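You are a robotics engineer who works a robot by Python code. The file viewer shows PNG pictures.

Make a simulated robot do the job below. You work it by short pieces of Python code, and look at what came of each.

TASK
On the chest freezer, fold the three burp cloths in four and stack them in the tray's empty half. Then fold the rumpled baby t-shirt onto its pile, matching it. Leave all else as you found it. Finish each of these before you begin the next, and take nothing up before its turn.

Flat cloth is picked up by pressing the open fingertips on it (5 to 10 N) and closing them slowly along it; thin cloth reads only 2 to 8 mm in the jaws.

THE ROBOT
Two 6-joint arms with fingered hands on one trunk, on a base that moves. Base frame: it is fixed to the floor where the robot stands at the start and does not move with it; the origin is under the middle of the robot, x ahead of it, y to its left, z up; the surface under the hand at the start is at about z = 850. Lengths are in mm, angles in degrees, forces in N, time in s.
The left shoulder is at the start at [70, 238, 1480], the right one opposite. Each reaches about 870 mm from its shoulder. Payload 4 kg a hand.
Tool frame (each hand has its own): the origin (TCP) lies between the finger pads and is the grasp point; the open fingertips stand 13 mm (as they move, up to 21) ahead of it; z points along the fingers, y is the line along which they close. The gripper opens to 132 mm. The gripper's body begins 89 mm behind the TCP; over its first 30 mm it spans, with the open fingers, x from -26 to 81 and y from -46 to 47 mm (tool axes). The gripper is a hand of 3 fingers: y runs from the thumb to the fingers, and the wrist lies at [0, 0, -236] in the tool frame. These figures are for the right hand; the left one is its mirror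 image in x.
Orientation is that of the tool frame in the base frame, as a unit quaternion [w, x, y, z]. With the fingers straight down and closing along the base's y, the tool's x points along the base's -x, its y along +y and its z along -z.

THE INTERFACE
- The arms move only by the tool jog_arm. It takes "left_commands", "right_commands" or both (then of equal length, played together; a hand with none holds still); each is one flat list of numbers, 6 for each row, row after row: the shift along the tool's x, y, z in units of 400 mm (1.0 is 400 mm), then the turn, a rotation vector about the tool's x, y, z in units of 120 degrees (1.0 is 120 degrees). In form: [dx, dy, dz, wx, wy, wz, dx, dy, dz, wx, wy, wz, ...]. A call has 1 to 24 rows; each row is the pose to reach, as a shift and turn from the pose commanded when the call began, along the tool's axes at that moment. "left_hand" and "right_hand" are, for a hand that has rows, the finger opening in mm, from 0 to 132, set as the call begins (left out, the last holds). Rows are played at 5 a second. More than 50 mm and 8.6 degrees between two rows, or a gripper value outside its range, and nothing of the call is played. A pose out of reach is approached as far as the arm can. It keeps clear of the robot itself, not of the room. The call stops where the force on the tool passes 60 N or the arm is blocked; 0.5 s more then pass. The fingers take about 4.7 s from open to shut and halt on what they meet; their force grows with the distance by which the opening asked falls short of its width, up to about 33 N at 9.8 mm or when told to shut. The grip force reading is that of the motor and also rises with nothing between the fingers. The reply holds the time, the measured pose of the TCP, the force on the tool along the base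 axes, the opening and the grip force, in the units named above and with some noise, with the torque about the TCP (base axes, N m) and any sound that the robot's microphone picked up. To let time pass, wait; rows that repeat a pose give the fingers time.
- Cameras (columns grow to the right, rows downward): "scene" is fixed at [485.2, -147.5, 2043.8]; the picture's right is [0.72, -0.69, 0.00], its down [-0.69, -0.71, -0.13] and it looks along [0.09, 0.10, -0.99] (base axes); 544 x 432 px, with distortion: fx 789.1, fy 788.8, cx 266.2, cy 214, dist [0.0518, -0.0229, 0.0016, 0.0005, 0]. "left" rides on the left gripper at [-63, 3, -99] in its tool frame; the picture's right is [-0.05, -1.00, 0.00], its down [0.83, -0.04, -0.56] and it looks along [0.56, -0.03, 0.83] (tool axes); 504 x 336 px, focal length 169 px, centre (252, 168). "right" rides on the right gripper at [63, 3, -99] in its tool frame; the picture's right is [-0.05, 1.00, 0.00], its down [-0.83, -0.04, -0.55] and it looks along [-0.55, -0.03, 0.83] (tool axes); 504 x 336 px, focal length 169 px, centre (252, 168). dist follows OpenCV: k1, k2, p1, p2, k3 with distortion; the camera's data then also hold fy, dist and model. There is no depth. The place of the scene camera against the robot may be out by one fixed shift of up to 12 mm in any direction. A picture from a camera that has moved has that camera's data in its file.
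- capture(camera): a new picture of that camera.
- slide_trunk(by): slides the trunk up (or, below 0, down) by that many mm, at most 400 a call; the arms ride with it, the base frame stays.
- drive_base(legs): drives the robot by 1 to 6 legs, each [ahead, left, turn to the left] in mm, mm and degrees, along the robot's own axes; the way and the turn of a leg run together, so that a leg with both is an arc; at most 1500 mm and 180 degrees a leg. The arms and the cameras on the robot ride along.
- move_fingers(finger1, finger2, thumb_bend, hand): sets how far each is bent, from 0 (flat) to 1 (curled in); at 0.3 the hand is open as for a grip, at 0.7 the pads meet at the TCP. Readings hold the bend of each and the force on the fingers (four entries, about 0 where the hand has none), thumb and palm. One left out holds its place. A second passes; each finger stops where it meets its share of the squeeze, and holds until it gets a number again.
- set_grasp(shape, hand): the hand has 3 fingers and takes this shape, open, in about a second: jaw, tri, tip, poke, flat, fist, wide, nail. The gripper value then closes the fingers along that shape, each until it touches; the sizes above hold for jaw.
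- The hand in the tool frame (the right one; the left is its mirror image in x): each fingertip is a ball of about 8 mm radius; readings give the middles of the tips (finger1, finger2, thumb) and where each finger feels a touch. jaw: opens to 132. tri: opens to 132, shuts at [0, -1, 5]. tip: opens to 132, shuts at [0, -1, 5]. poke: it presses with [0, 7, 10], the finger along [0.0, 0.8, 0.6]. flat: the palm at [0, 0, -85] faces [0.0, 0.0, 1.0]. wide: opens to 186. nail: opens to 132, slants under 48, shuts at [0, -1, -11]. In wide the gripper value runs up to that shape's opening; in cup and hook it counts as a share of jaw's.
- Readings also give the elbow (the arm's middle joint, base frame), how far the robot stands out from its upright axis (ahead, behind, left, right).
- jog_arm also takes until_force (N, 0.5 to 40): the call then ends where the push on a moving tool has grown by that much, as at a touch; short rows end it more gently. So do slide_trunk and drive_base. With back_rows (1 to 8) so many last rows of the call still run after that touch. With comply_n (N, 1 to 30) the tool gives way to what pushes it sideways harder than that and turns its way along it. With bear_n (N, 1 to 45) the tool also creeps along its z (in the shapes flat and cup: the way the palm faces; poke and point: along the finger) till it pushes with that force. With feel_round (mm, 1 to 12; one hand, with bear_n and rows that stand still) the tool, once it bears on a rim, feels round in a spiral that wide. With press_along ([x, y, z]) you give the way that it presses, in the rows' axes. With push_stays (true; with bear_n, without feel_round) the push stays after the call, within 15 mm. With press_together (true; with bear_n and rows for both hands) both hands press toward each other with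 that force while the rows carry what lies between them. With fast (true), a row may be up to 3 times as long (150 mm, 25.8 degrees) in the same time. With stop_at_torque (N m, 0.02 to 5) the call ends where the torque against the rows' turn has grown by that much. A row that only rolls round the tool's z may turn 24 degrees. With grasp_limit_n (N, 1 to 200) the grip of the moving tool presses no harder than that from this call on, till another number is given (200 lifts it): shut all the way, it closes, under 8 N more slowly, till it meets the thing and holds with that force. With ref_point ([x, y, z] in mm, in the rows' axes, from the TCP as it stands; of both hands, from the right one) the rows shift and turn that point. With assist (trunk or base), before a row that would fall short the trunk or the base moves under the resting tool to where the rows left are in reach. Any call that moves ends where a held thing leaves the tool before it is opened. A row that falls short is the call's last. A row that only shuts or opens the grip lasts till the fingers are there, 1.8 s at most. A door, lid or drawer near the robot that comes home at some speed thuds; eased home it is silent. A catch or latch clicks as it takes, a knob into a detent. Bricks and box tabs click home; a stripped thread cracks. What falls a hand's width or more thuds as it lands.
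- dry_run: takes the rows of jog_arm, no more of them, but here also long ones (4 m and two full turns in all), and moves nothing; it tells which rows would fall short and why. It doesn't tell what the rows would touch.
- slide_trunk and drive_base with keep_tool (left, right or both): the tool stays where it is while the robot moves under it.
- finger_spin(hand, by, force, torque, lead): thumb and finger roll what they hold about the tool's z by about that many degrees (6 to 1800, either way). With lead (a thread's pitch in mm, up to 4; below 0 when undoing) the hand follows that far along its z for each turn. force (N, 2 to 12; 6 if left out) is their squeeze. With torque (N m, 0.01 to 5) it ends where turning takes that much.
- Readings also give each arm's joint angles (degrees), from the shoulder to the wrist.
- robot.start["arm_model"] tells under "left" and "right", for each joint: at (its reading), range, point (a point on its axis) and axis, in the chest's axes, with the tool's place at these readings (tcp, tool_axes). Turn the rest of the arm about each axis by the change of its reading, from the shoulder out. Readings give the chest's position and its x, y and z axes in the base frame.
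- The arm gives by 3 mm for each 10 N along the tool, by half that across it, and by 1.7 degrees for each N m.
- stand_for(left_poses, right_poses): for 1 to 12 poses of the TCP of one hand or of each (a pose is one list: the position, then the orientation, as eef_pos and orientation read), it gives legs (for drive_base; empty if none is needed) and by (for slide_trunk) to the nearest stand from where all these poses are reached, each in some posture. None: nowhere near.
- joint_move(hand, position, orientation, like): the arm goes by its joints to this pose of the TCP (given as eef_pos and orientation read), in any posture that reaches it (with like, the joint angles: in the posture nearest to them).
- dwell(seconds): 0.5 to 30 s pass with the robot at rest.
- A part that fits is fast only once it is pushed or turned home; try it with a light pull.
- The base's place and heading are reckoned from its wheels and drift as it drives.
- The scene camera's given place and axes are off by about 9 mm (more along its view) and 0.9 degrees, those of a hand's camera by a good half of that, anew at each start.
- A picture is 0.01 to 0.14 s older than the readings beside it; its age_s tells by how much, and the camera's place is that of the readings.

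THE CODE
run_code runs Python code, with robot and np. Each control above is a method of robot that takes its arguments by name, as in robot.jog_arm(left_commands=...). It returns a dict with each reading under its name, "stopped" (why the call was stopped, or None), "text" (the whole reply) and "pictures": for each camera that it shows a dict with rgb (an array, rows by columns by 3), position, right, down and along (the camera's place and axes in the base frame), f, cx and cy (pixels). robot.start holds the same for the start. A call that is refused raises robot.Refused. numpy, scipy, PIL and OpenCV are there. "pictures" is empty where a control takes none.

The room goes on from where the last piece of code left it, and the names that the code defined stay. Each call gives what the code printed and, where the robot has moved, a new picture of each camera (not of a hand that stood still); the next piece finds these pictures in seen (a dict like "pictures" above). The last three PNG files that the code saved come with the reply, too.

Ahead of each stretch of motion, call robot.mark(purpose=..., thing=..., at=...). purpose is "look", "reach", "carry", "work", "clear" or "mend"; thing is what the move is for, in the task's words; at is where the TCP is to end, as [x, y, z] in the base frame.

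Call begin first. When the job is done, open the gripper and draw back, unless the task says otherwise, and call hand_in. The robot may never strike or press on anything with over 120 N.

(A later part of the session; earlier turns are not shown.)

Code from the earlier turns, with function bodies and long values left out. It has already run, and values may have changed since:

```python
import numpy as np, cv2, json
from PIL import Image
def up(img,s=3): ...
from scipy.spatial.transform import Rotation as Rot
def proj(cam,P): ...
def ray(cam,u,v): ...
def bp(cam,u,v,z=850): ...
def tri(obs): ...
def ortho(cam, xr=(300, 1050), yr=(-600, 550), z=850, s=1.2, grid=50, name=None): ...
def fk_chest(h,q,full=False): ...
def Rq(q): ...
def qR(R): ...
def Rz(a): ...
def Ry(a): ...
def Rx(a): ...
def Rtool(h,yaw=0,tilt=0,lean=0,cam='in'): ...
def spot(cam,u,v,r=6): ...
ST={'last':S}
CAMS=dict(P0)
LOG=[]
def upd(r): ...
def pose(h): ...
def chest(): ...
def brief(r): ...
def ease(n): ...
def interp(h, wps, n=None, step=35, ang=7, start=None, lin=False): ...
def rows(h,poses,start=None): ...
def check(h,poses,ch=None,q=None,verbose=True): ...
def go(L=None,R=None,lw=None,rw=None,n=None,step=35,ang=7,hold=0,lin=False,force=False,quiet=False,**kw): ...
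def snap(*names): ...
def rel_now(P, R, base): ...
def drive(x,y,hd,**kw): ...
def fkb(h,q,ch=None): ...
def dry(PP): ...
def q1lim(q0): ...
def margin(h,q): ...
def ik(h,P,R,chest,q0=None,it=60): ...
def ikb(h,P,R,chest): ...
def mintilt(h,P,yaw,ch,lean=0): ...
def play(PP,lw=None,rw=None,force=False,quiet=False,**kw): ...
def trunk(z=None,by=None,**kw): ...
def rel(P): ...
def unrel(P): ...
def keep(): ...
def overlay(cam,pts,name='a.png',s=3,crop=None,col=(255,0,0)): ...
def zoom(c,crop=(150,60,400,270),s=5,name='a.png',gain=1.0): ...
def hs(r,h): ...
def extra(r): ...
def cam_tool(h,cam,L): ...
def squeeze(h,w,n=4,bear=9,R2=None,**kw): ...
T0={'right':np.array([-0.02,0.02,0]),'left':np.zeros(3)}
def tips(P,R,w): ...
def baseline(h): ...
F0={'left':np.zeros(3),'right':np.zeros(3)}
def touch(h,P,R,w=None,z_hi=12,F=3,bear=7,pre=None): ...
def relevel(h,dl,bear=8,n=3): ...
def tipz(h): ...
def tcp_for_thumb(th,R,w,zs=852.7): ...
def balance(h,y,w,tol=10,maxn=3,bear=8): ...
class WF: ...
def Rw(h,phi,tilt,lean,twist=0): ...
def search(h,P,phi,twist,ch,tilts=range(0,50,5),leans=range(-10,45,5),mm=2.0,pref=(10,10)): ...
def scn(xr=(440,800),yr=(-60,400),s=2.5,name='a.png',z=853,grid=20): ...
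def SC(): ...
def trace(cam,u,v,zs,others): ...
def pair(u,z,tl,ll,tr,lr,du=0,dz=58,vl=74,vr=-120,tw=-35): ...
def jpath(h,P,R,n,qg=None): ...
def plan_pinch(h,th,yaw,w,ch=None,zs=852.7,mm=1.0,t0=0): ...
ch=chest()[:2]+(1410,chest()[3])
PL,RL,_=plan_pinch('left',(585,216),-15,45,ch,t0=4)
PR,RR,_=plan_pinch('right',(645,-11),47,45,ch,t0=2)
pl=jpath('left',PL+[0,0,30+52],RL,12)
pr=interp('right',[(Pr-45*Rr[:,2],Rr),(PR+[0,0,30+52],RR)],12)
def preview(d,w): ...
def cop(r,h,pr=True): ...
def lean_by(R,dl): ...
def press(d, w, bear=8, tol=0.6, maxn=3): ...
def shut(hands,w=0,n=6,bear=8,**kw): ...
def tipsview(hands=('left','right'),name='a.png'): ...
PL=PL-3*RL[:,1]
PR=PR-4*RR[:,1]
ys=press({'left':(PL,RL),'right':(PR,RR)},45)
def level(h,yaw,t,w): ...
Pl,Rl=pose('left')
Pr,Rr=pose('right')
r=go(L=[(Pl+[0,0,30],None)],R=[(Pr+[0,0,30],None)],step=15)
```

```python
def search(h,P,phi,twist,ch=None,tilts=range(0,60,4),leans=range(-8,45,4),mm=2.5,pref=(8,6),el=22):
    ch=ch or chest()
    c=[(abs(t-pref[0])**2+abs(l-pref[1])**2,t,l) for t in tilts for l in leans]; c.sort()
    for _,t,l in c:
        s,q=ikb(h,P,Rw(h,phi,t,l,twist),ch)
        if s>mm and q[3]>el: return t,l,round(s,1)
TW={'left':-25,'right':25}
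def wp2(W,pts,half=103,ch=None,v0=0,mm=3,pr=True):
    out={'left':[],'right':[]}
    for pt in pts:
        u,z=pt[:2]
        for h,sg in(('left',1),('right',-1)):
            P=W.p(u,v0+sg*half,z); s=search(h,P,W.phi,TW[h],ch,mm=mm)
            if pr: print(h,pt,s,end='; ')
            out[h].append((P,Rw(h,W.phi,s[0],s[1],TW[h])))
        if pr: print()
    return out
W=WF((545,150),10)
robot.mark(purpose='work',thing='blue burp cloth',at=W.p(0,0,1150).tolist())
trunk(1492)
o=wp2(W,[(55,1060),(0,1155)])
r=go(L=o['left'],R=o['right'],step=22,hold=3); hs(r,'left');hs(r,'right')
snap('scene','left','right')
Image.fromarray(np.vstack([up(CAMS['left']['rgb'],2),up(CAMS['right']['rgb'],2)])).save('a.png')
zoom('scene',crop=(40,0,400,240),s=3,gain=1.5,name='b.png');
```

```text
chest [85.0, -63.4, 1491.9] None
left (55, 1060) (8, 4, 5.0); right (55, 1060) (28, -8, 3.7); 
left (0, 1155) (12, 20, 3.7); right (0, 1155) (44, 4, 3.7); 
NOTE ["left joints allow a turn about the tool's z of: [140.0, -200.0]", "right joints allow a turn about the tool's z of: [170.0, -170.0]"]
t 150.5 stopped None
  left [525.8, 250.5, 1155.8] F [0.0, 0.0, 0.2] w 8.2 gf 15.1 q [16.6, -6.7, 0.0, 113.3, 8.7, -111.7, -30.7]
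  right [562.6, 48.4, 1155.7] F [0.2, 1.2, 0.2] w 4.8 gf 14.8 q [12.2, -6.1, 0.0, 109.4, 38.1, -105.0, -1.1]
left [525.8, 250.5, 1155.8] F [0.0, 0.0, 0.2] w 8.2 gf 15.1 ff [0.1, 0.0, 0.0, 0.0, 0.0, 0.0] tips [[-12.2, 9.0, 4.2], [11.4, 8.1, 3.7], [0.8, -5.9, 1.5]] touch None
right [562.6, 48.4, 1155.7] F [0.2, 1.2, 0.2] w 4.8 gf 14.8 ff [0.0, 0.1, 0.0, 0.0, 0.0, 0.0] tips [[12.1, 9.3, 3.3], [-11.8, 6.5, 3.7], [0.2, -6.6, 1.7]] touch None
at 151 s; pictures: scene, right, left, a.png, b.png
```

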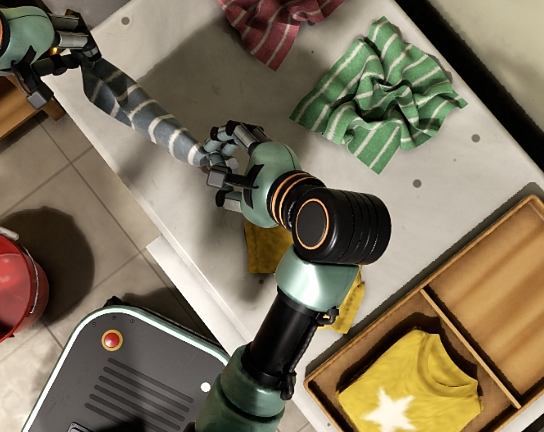

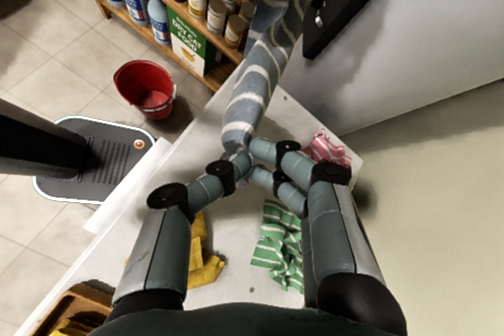

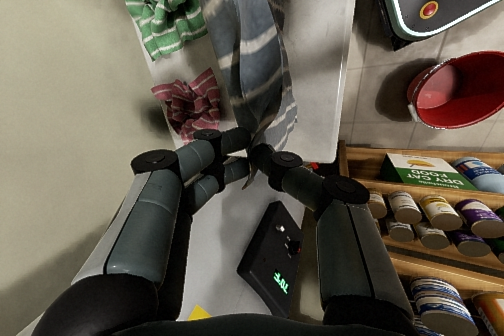

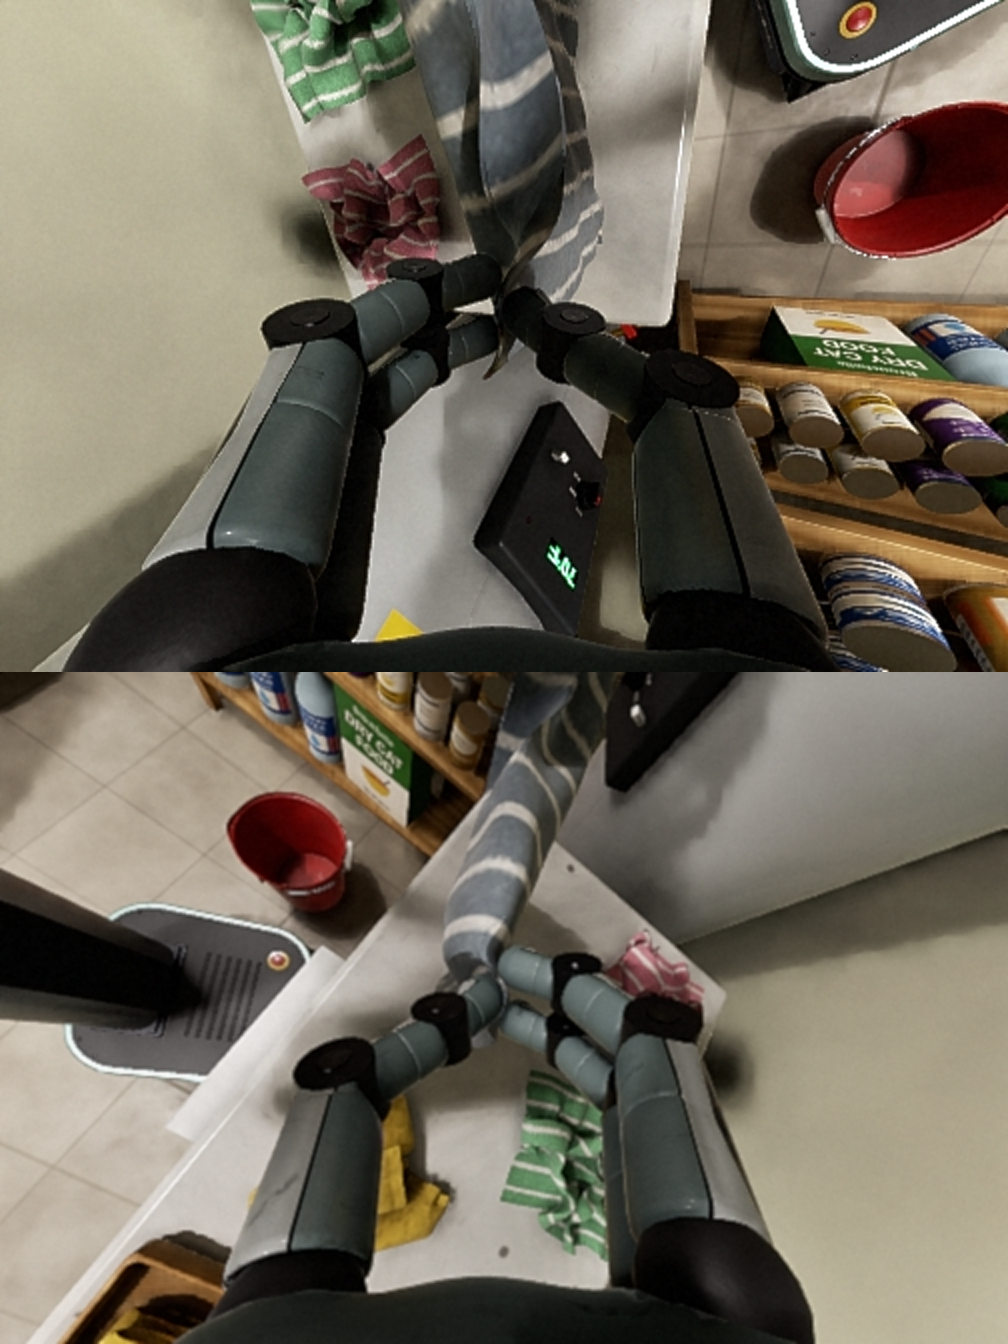

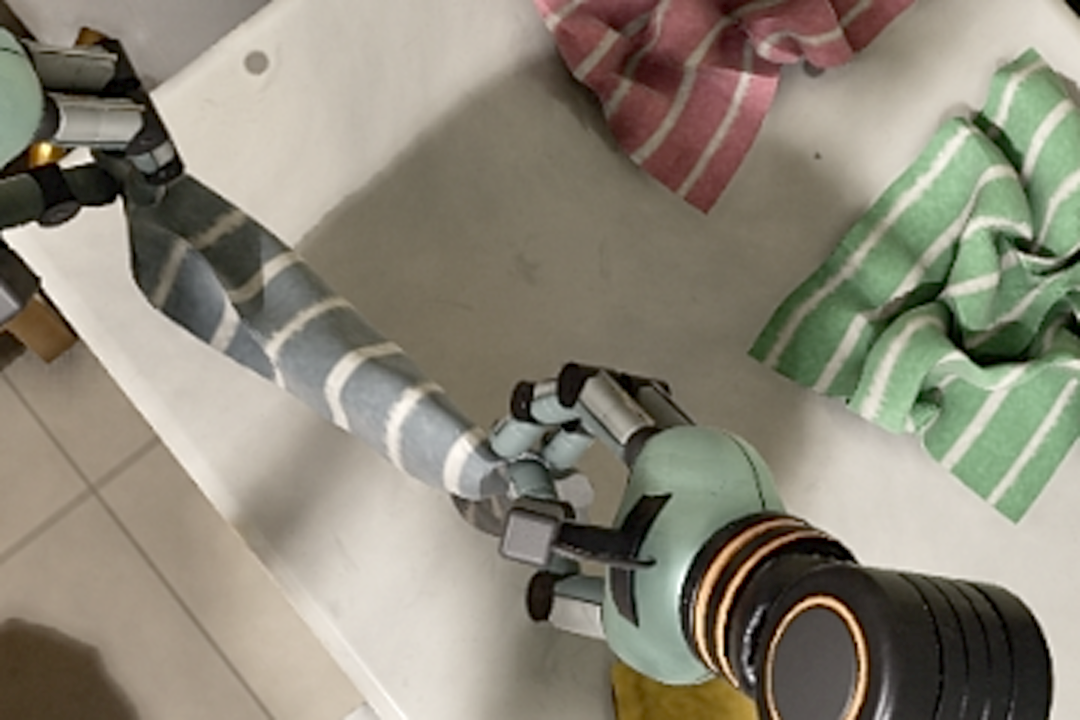

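```python
robot.mark(purpose='work',thing='blue burp cloth',at=W.p(175,0,975).tolist())
o=wp2(W,[(14,1118),(90,1050),(170,972)])
r=go(L=o['left'],R=o['right'],step=20,hold=1); hs(r,'left');hs(r,'right')
snap('scene','left','right')
scn()
Image.fromarray(np.vstack([up(CAMS['left']['rgb'],2),up(CAMS['right']['rgb'],2)])).save('b.png')
```

```text
left (14, 1118) (12, 12, 4.3); right (14, 1118) (40, 0, 3.3); 
left (90, 1050) (8, 4, 7.3); right (90, 1050) (16, -8, 3.4); 
left (170, 972) (8, 20, 10.8); right (170, 972) (12, 8, 7.3); 
NOTE ["left joints allow a turn about the tool's z of: [130.0, -200.0]", "right joints allow a turn about the tool's z of: [180.0, -160.0]"]
t 156.4 stopped None
  left [695.7, 280.2, 972.4] F [-0.3, 0.2, -0.1] w 8.2 gf 14.9 q [44.6, -6.6, 0.0, 33.8, 6.1, -59.2, -34.2]
  right [730.2, 77.0, 971.4] F [0.3, 0.6, 0.5] w 4.8 gf 15.5 q [47.3, -10.9, 0.0, 29.5, 1.8, -66.5, -9.9]
left [695.7, 280.2, 972.4] F [-0.3, 0.2, -0.1] w 8.2 gf 14.9 ff [0.0, 0.1, 0.0, 0.1, 0.0, 0.1] tips [[-12.2, 9.0, 4.2], [11.4, 8.1, 3.7], [0.8, -5.9, 1.5]] touch None
right [730.2, 77.0, 971.4] F [0.3, 0.6, 0.5] w 4.8 gf 15.5 ff [0.1, 0.0, 0.0, 0.0, 0.0, 0.0] tips [[12.1, 7.7, 4.6], [-11.8, 6.5, 3.7], [0.2, -6.6, 1.7]] touch None
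at 156 s; pictures: scene, right, left, a.png, b.png
```

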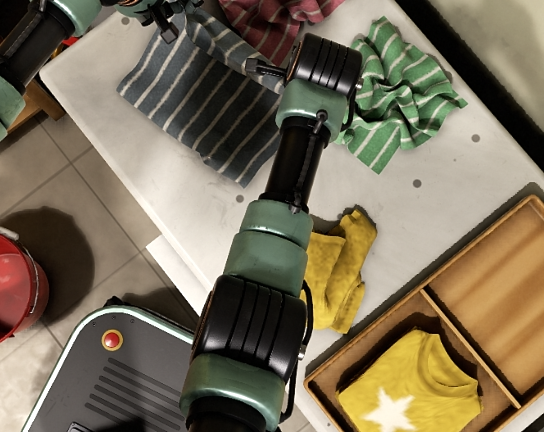

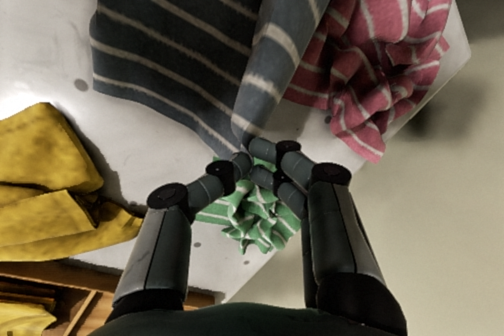

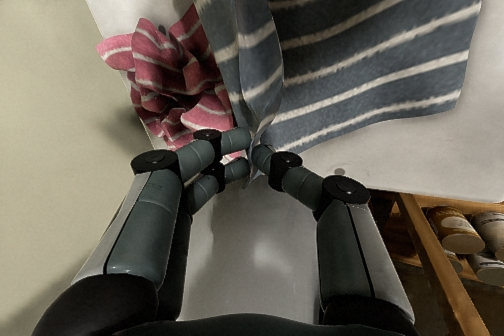

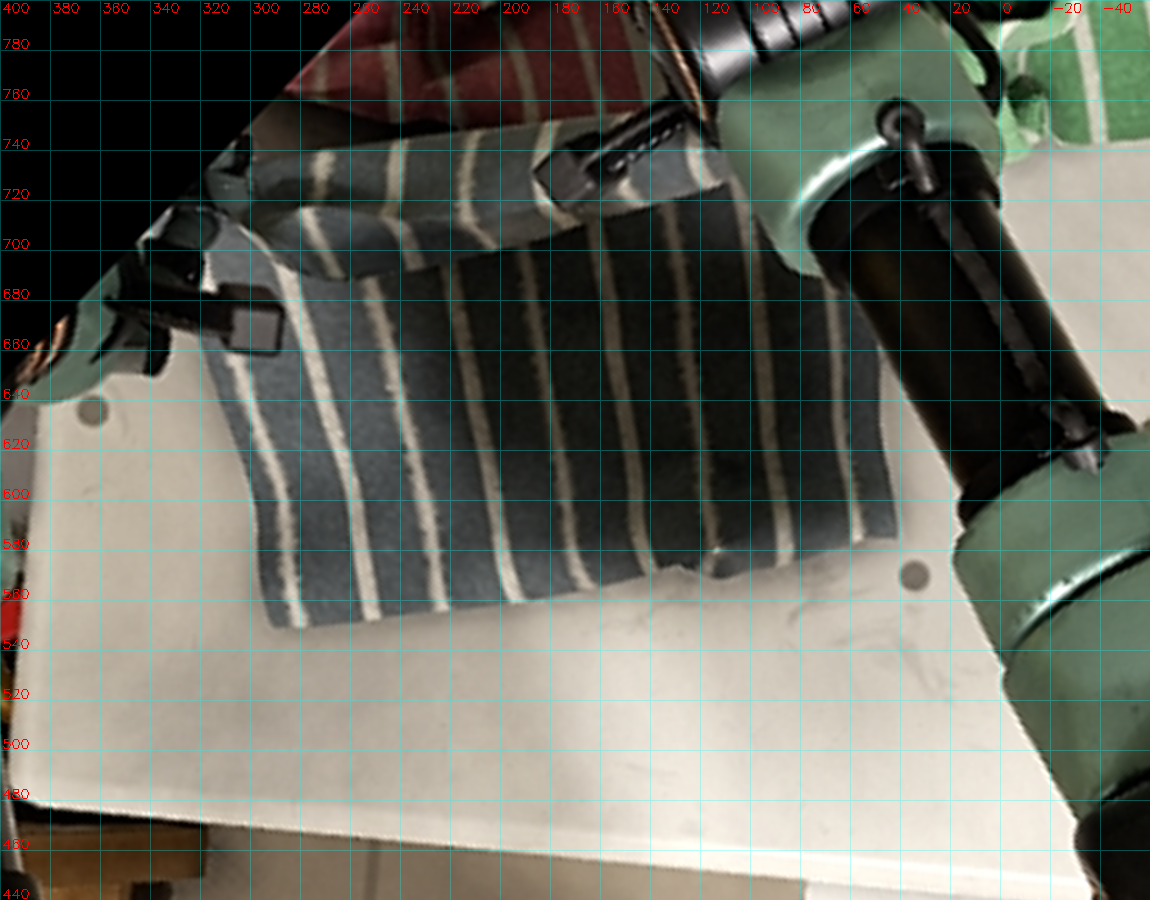

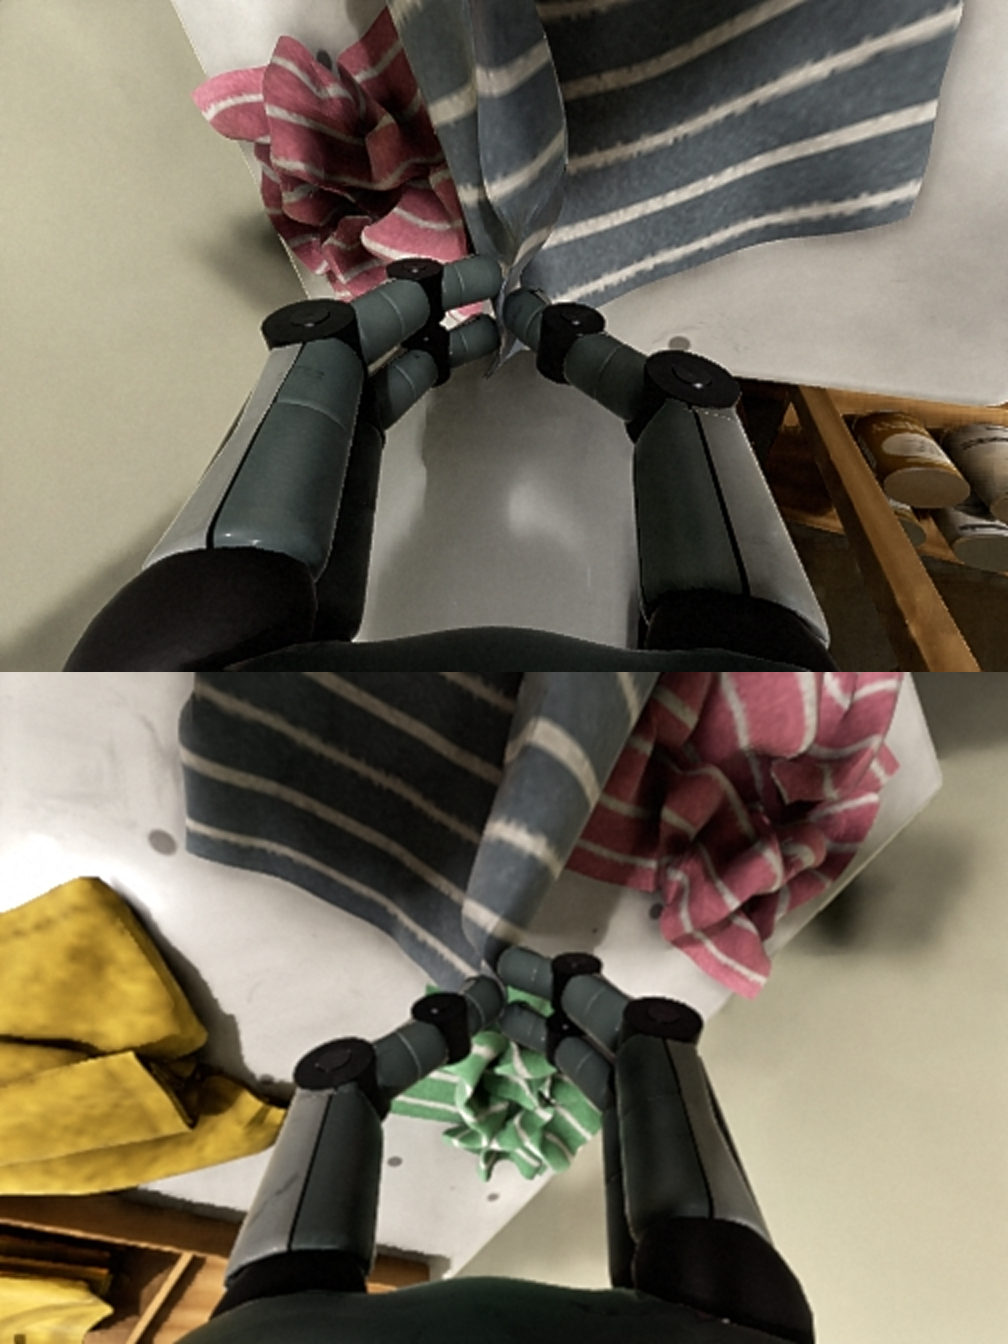

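```python
a=zoom('scene',crop=(105,55,275,200),s=7,gain=1.6,name='a.png')
Image.fromarray(np.hstack([zoom('left',crop=(380,0,504,140),s=6,gain=1.4,name=None),zoom('right',crop=(70,0,194,140),s=6,gain=1.8,name=None)])).save('b.png')
```

```text
at 156 s; pictures: a.png, b.png
```

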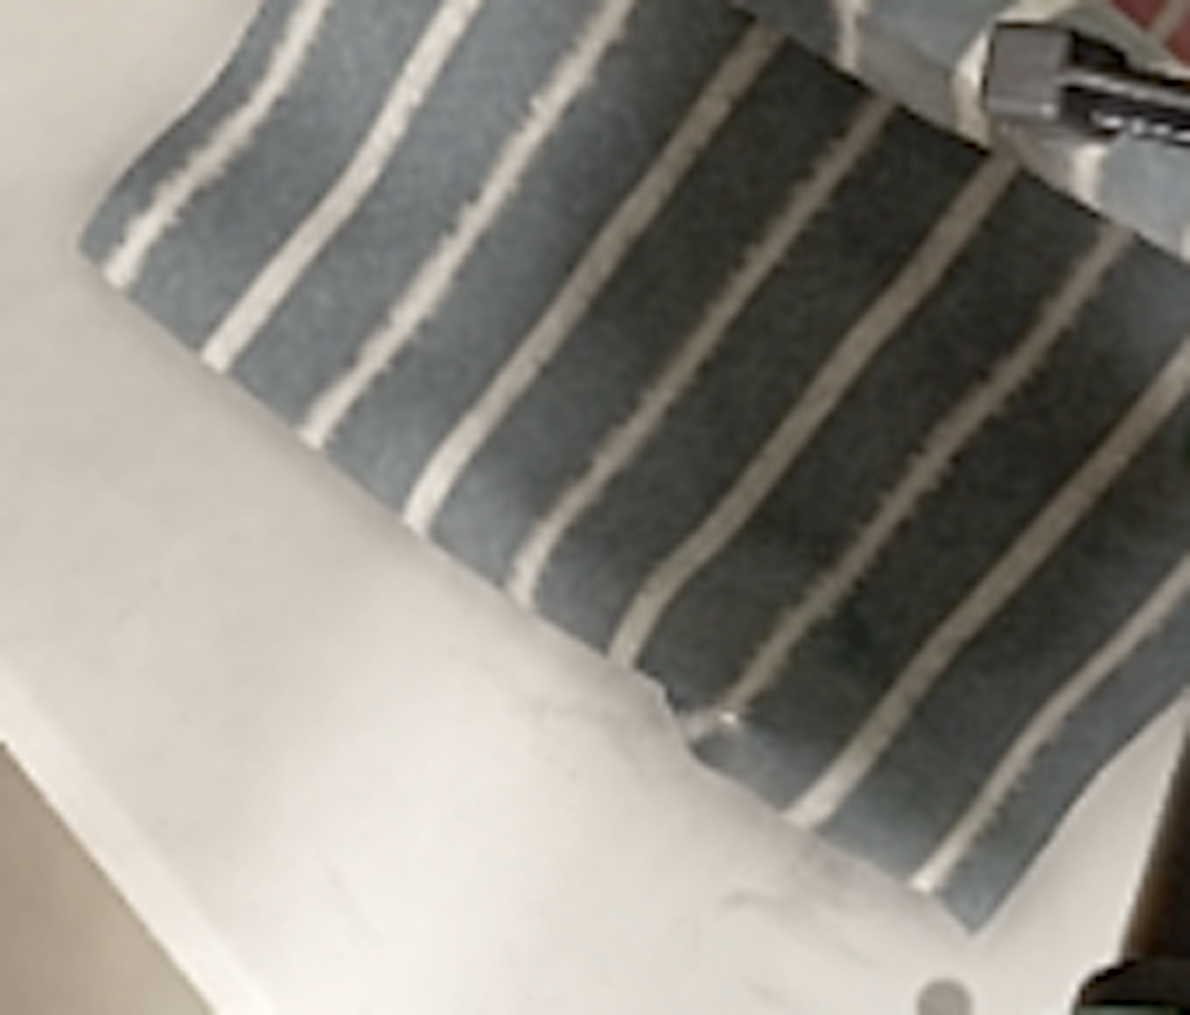

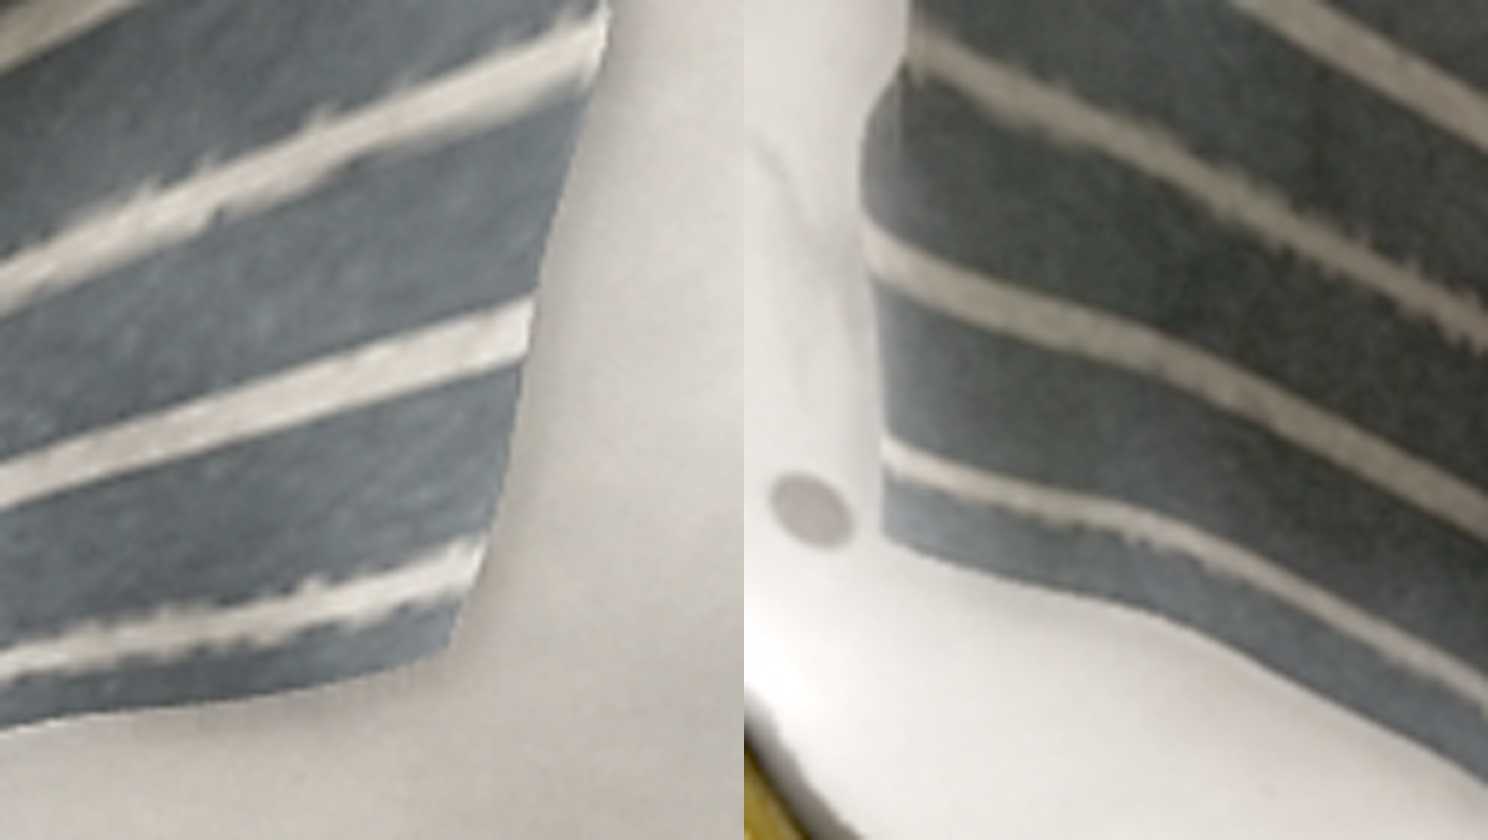

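```python
robot.mark(purpose='mend',thing='blue burp cloth',at=W.p(-15,0,1175).tolist())
o=wp2(W,[(90,1062),(14,1140),(-12,1178)],pr=False)
r=go(L=o['left'],R=o['right'],step=30,hold=2,quiet=True)
snap('left','right'); Image.fromarray(np.vstack([up(CAMS['left']['rgb'],2),up(CAMS['right']['rgb'],2)])).save('c.png')
robot.mark(purpose='work',thing='blue burp cloth',at=W.p(180,0,985).tolist())
o=wp2(W,[(32,1140),(105,1072),(180,990)],pr=False)
r=go(L=o['left'],R=o['right'],step=20,hold=1); hs(r,'left');hs(r,'right')
snap('scene','left','right')
scn()
Image.fromarray(np.vstack([up(CAMS['left']['rgb'],2),up(CAMS['right']['rgb'],2)])).save('b.png')
```

```text
NOTE ["left joints allow a turn about the tool's z of: [140.0, -200.0]", "right joints allow a turn about the tool's z of: [180.0, -160.0]"]
t 165.6 stopped None
  left [703.6, 283.7, 991.1] F [-0.3, 0.3, 0.1] w 8.2 gf 14.9 q [45.9, -6.6, 0.0, 34.9, 6.0, -61.7, -33.7]
  right [739.2, 80.1, 990.4] F [0.2, 0.5, 0.3] w 4.8 gf 15.1 q [48.8, -10.8, 0.0, 30.4, 2.4, -68.7, -9.8]
left [703.6, 283.7, 991.1] F [-0.3, 0.3, 0.1] w 8.2 gf 14.9 ff [0.0, 0.1, 0.0, 0.1, 0.0, 0.0] tips [[-12.2, 9.0, 4.2], [11.4, 8.1, 3.7], [0.8, -5.9, 1.5]] touch None
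right [739.2, 80.1, 990.4] F [0.2, 0.5, 0.3] w 4.8 gf 15.1 ff [0.0, 0.0, 0.0, 0.1, 0.0, 0.0] tips [[12.1, 7.7, 4.6], [-11.8, 6.5, 3.7], [0.2, -6.6, 1.7]] touch None
at 166 s; pictures: scene, right, left, c.png, a.png, b.png
```

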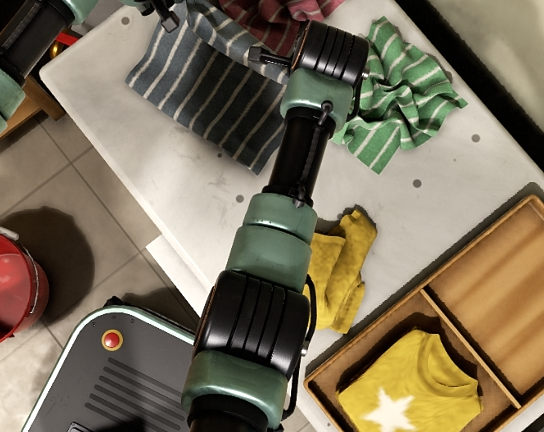

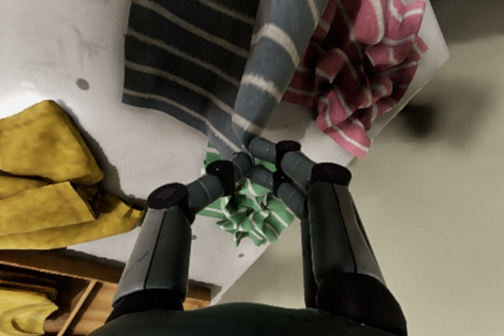

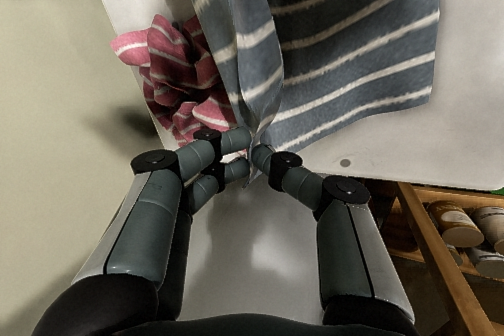

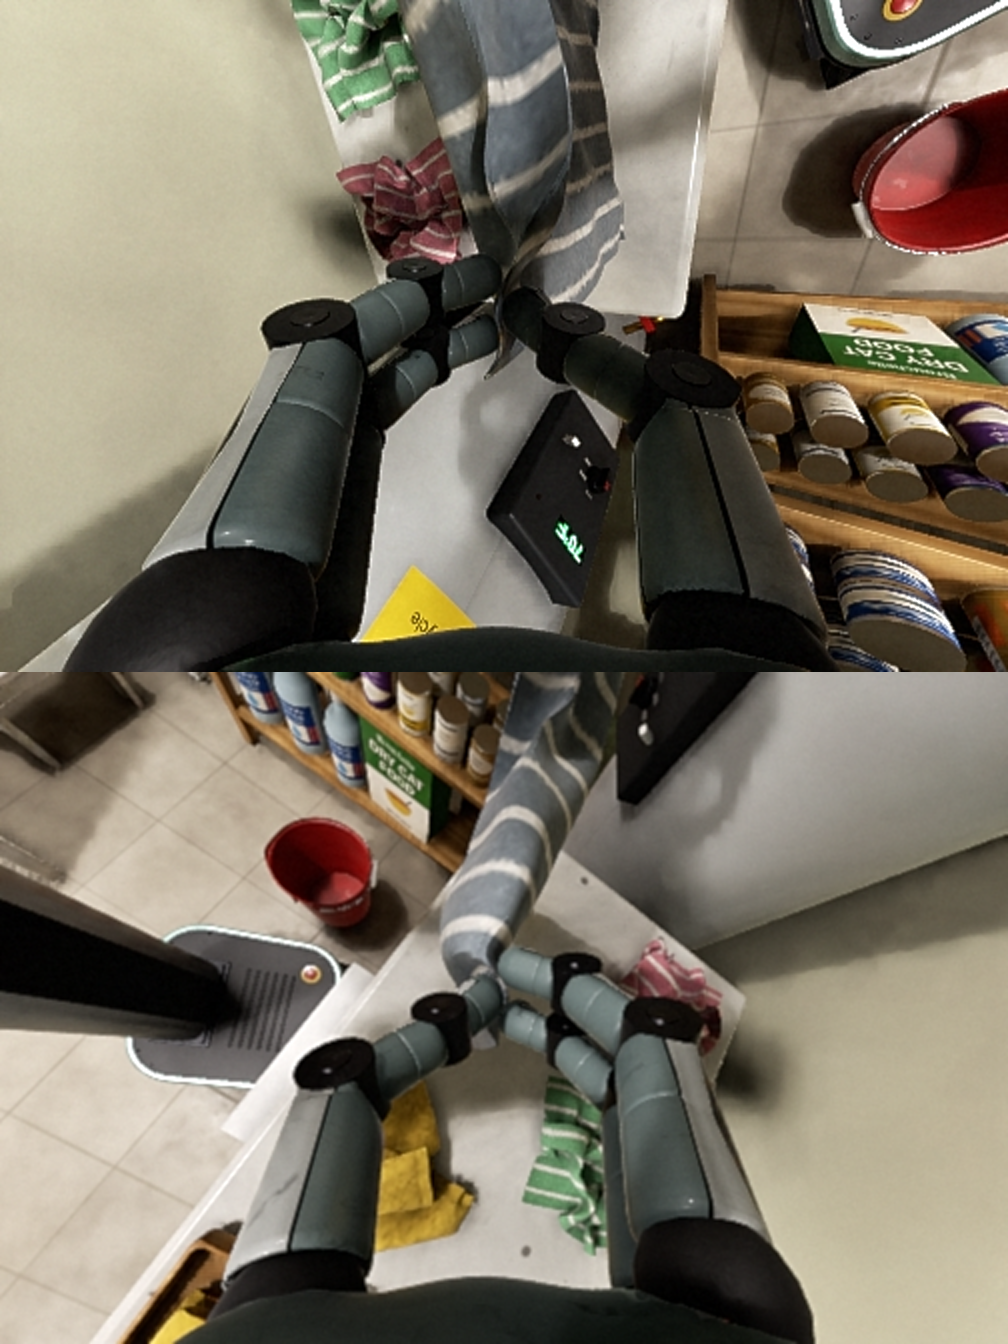

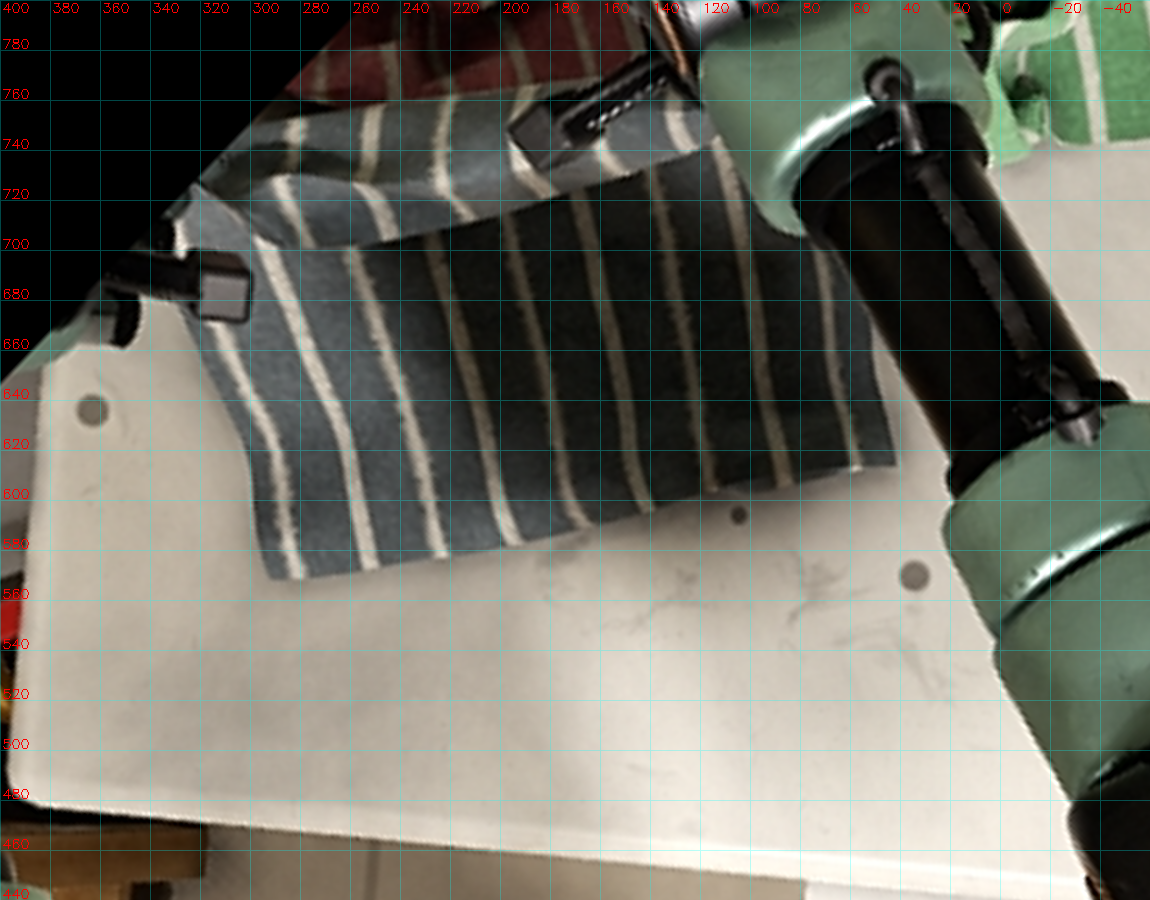

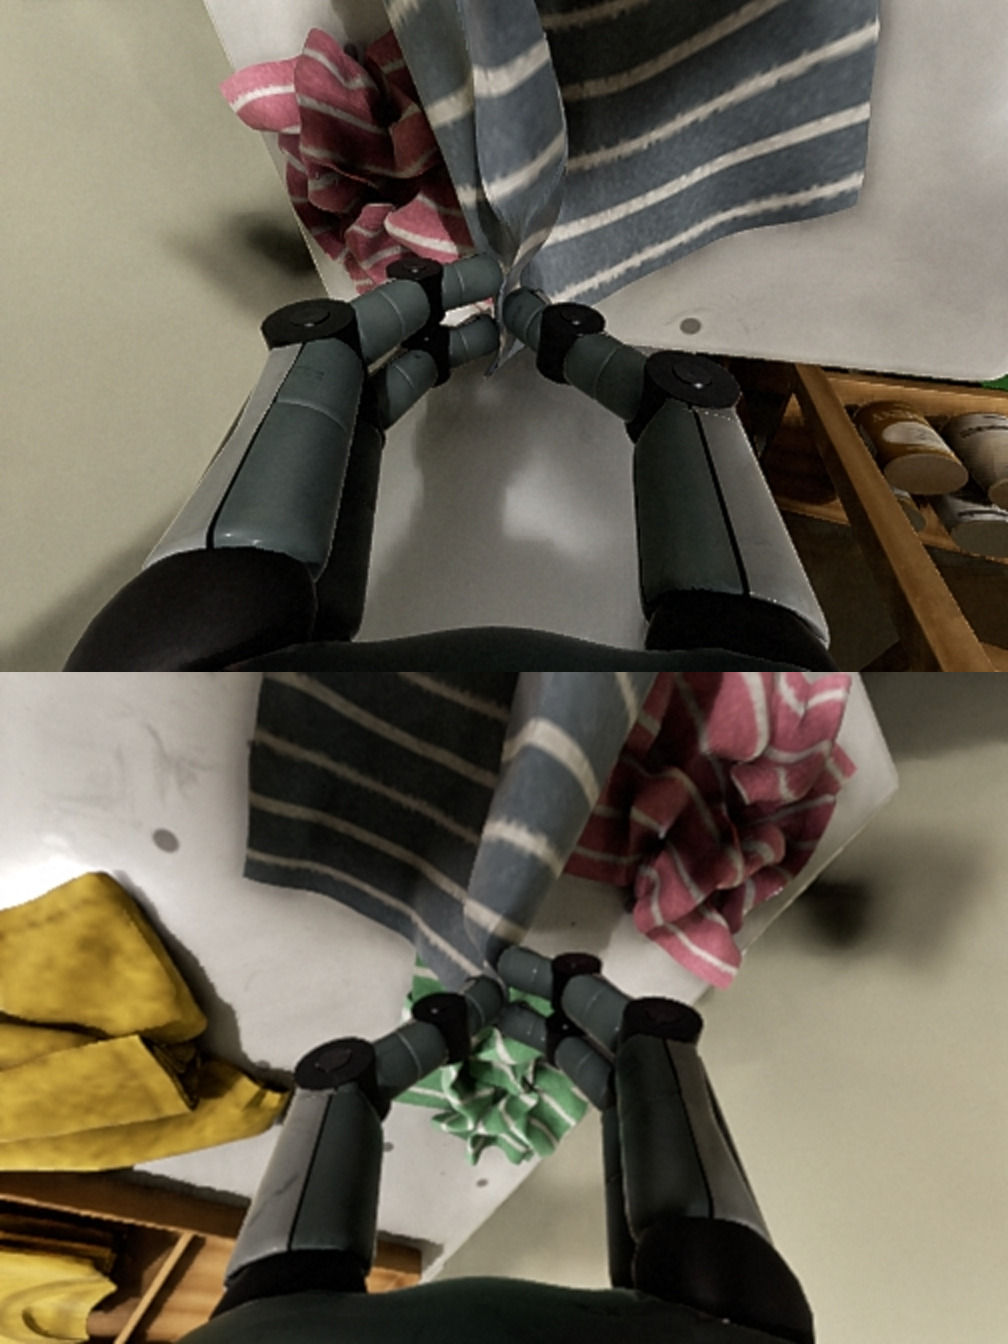

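```python
Ls=[l for l in LOG if l[0]=='left']
top=[l[1] for l in Ls if l[2]['left_eef_pos'][2]>1170][-1]
a=zoom(top,crop=(270,0,350,160),s=7,gain=1.6,name=None)
b=zoom('left',crop=(360,0,460,160),s=7,gain=1.5,name=None)
c=zoom('right',crop=(105,0,175,160),s=7,gain=1.9,name=None)
Image.fromarray(np.hstack([a,b,c])).save('a.png')
print(tri([(CAMS['left'],428,103),(SC(),127,83)]),tri([(CAMS['right'],122.5,101.5),(SC(),258,176)]))
zoom('scene',crop=(115,40,285,190),s=7,gain=1.7,name='b.png');
```

```text
(array([568.46194919, 289.06488339, 858.55508463]), [4.165506990482381, 4.165506990482354]) (array([612.98360989,  40.30708988, 854.24984565]), [1.314795687668681, 1.314795687668694])
at 166 s; pictures: a.png, b.png
```

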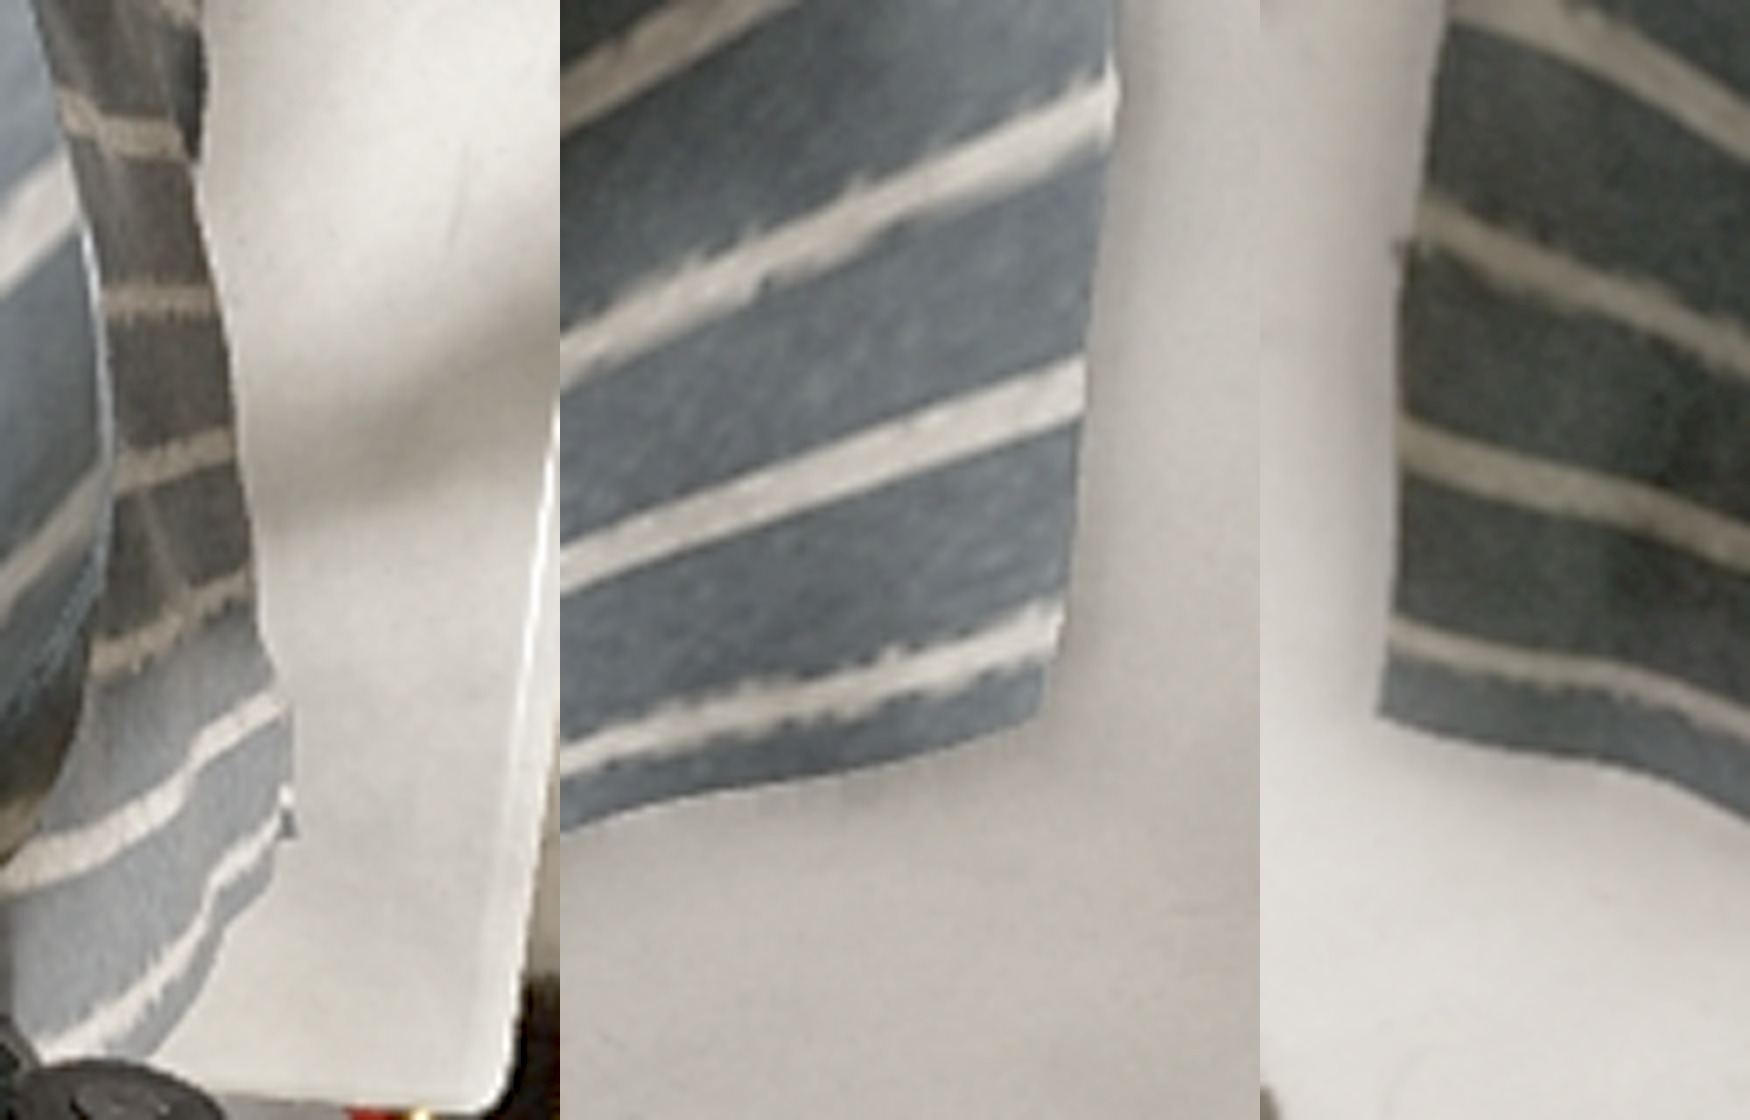

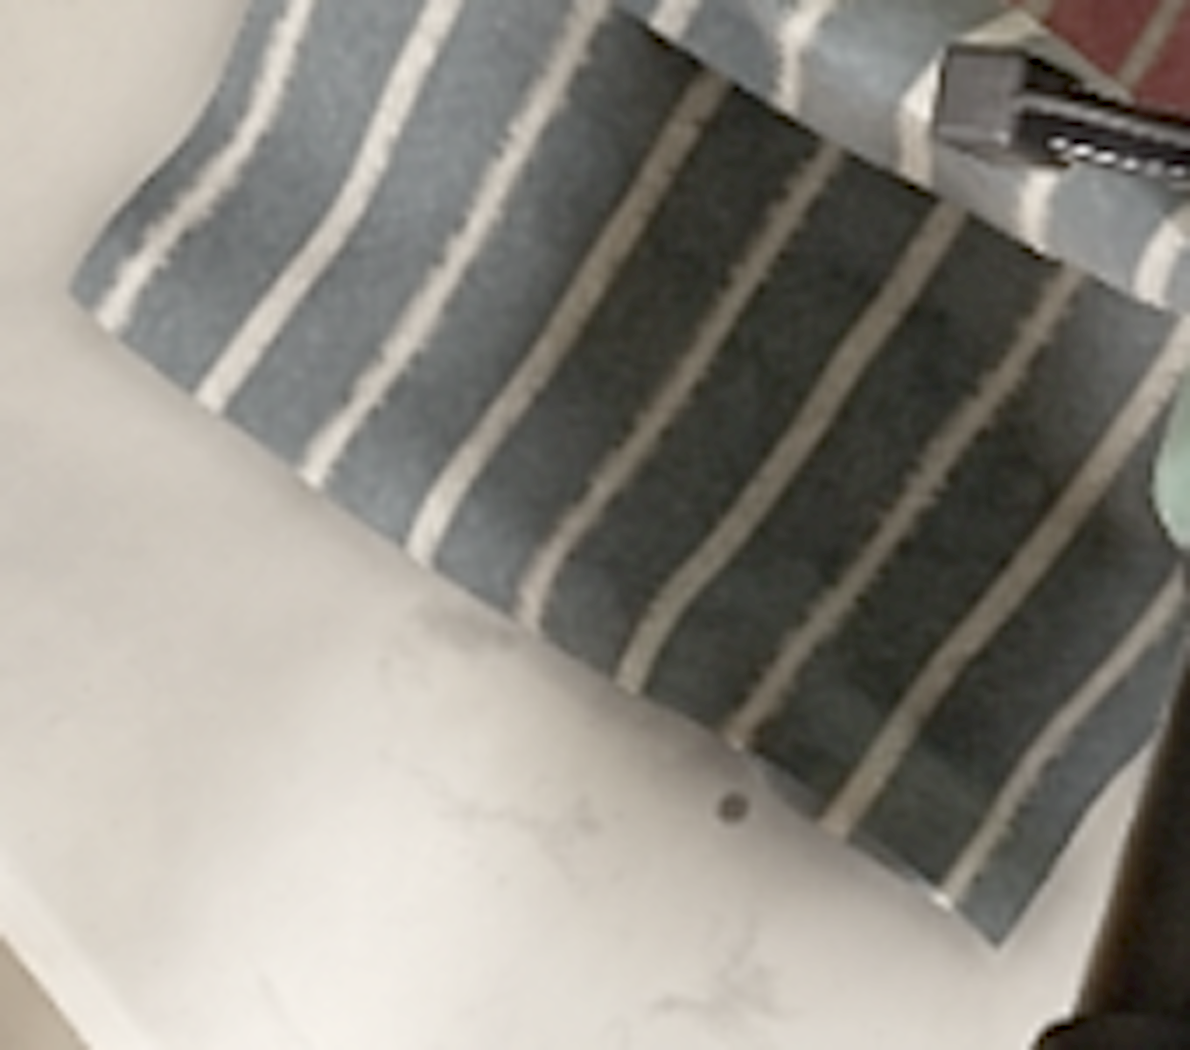

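```python
for z in (853,880,900,920,940): print(z,W.inv(bp(top,311.5,119,z)).round(),W.inv(bp(top,299,20,z)).round())
# stripe ends along near edge: scene px and matching hand camera px
sc_ends=[(130.3,87),(144.7,98),(159.7,109.2),(175.3,120.3),(190.4,130),(204.8,138.6),(220,146),(234,159),(250,168.7)]
for (u,v),s in zip([(430.7,89.5),(434.2,55),(439,14)],sc_ends[:3]): print('L',tri([(CAMS['left'],u,v),(SC(),*s)]))
for (u,v),s in zip([(123.8,90.5),(125,61.5),(128,29.5)],sc_ends[::-1][:3]): print('R',tri([(CAMS['right'],u,v),(SC(),*s)]))
print('spots', tri([(CAMS['left'],*spot(CAMS['left'],345,163,7)),(SC(),*spot(SC(),126,21,6))]), tri([(CAMS['right'],*spot(CAMS['right'],83,84,8)),(SC(),239.5,198.7)]))
```

```text
853 [ 17. 148. 853.] [ -7. -39. 853.]
880 [ 11. 143. 880.] [-11. -32. 880.]
900 [  6. 139. 900.] [-15. -27. 900.]
920 [  2. 135. 920.] [-18. -21. 920.]
940 [ -3. 132. 940.] [-22. -16. 940.]
L (array([567.9987221, 279.2478866, 856.6299621]), [2.0453623205928677, 2.0453623205927998])
L (array([571.84777953, 250.59497069, 856.38377017]), [1.714874874981645, 1.7148748749817264])
L (array([575.90251003, 221.30859148, 857.20852292]), [1.9470118615362566, 1.9470118615362337])
R (array([612.14669176,  55.17979309, 860.32416844]), [0.09372950945311609, 0.09372950945315657])
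R (array([604.96680142,  83.54791155, 859.222812  ]), [0.45593228929795293, 0.4559322892978865])
R (array([602.60148201, 112.22015202, 866.71321986]), [1.060532196570445, 1.060532196570444])
spots (array([636.21415473, 363.83140234, 851.65009999]), [0.3092642422120143, 0.3092642422117313]) (array([569.33523171,  35.70924912, 844.85702684]), [1.047835471417316, 1.0478354714171927])
at 166 s; pictures: none, as the robot has not moved
```

```python
robot.mark(purpose='mend',thing='blue burp cloth',at=W.p(-150,0,1165).tolist())
o=wp2(W,[(90,1070),(14,1145),(-12,1172)],pr=False)
r=go(L=o['left'],R=o['right'],step=32,quiet=True)
b0=list(ST['last']['robot x, y, heading']); print(b0)
r=drive(b0[0]-140*np.cos(np.radians(10)),b0[1]-140*np.sin(np.radians(10)),b0[2])
snap('scene','left','right')
zoom('scene',crop=(0,40,300,330),s=4,gain=1.5,name='a.png')
Image.fromarray(np.vstack([up(CAMS['left']['rgb'],2),up(CAMS['right']['rgb'],2)])).save('b.png')
```

```text
[79.2, -63.9, 19.2]
t 171.1 stopped None
  left [377.6, 224.6, 1172.1] F [-0.8, 0.3, 0.8] w 8.2 gf 15.5 q [14.0, -7.0, 0.0, 119.4, 8.9, -111.4, -31.4]
  right [412.8, 22.5, 1171.5] F [0.5, 1.5, 0.6] w 4.8 gf 15.0 q [13.5, -6.4, 0.0, 110.9, 39.6, -109.8, 3.9]
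[-52.9, -89.1, 19.1] [-53.8, -88.0, 1491.9]
at 171 s; pictures: scene, right, left, a.png, b.png
```

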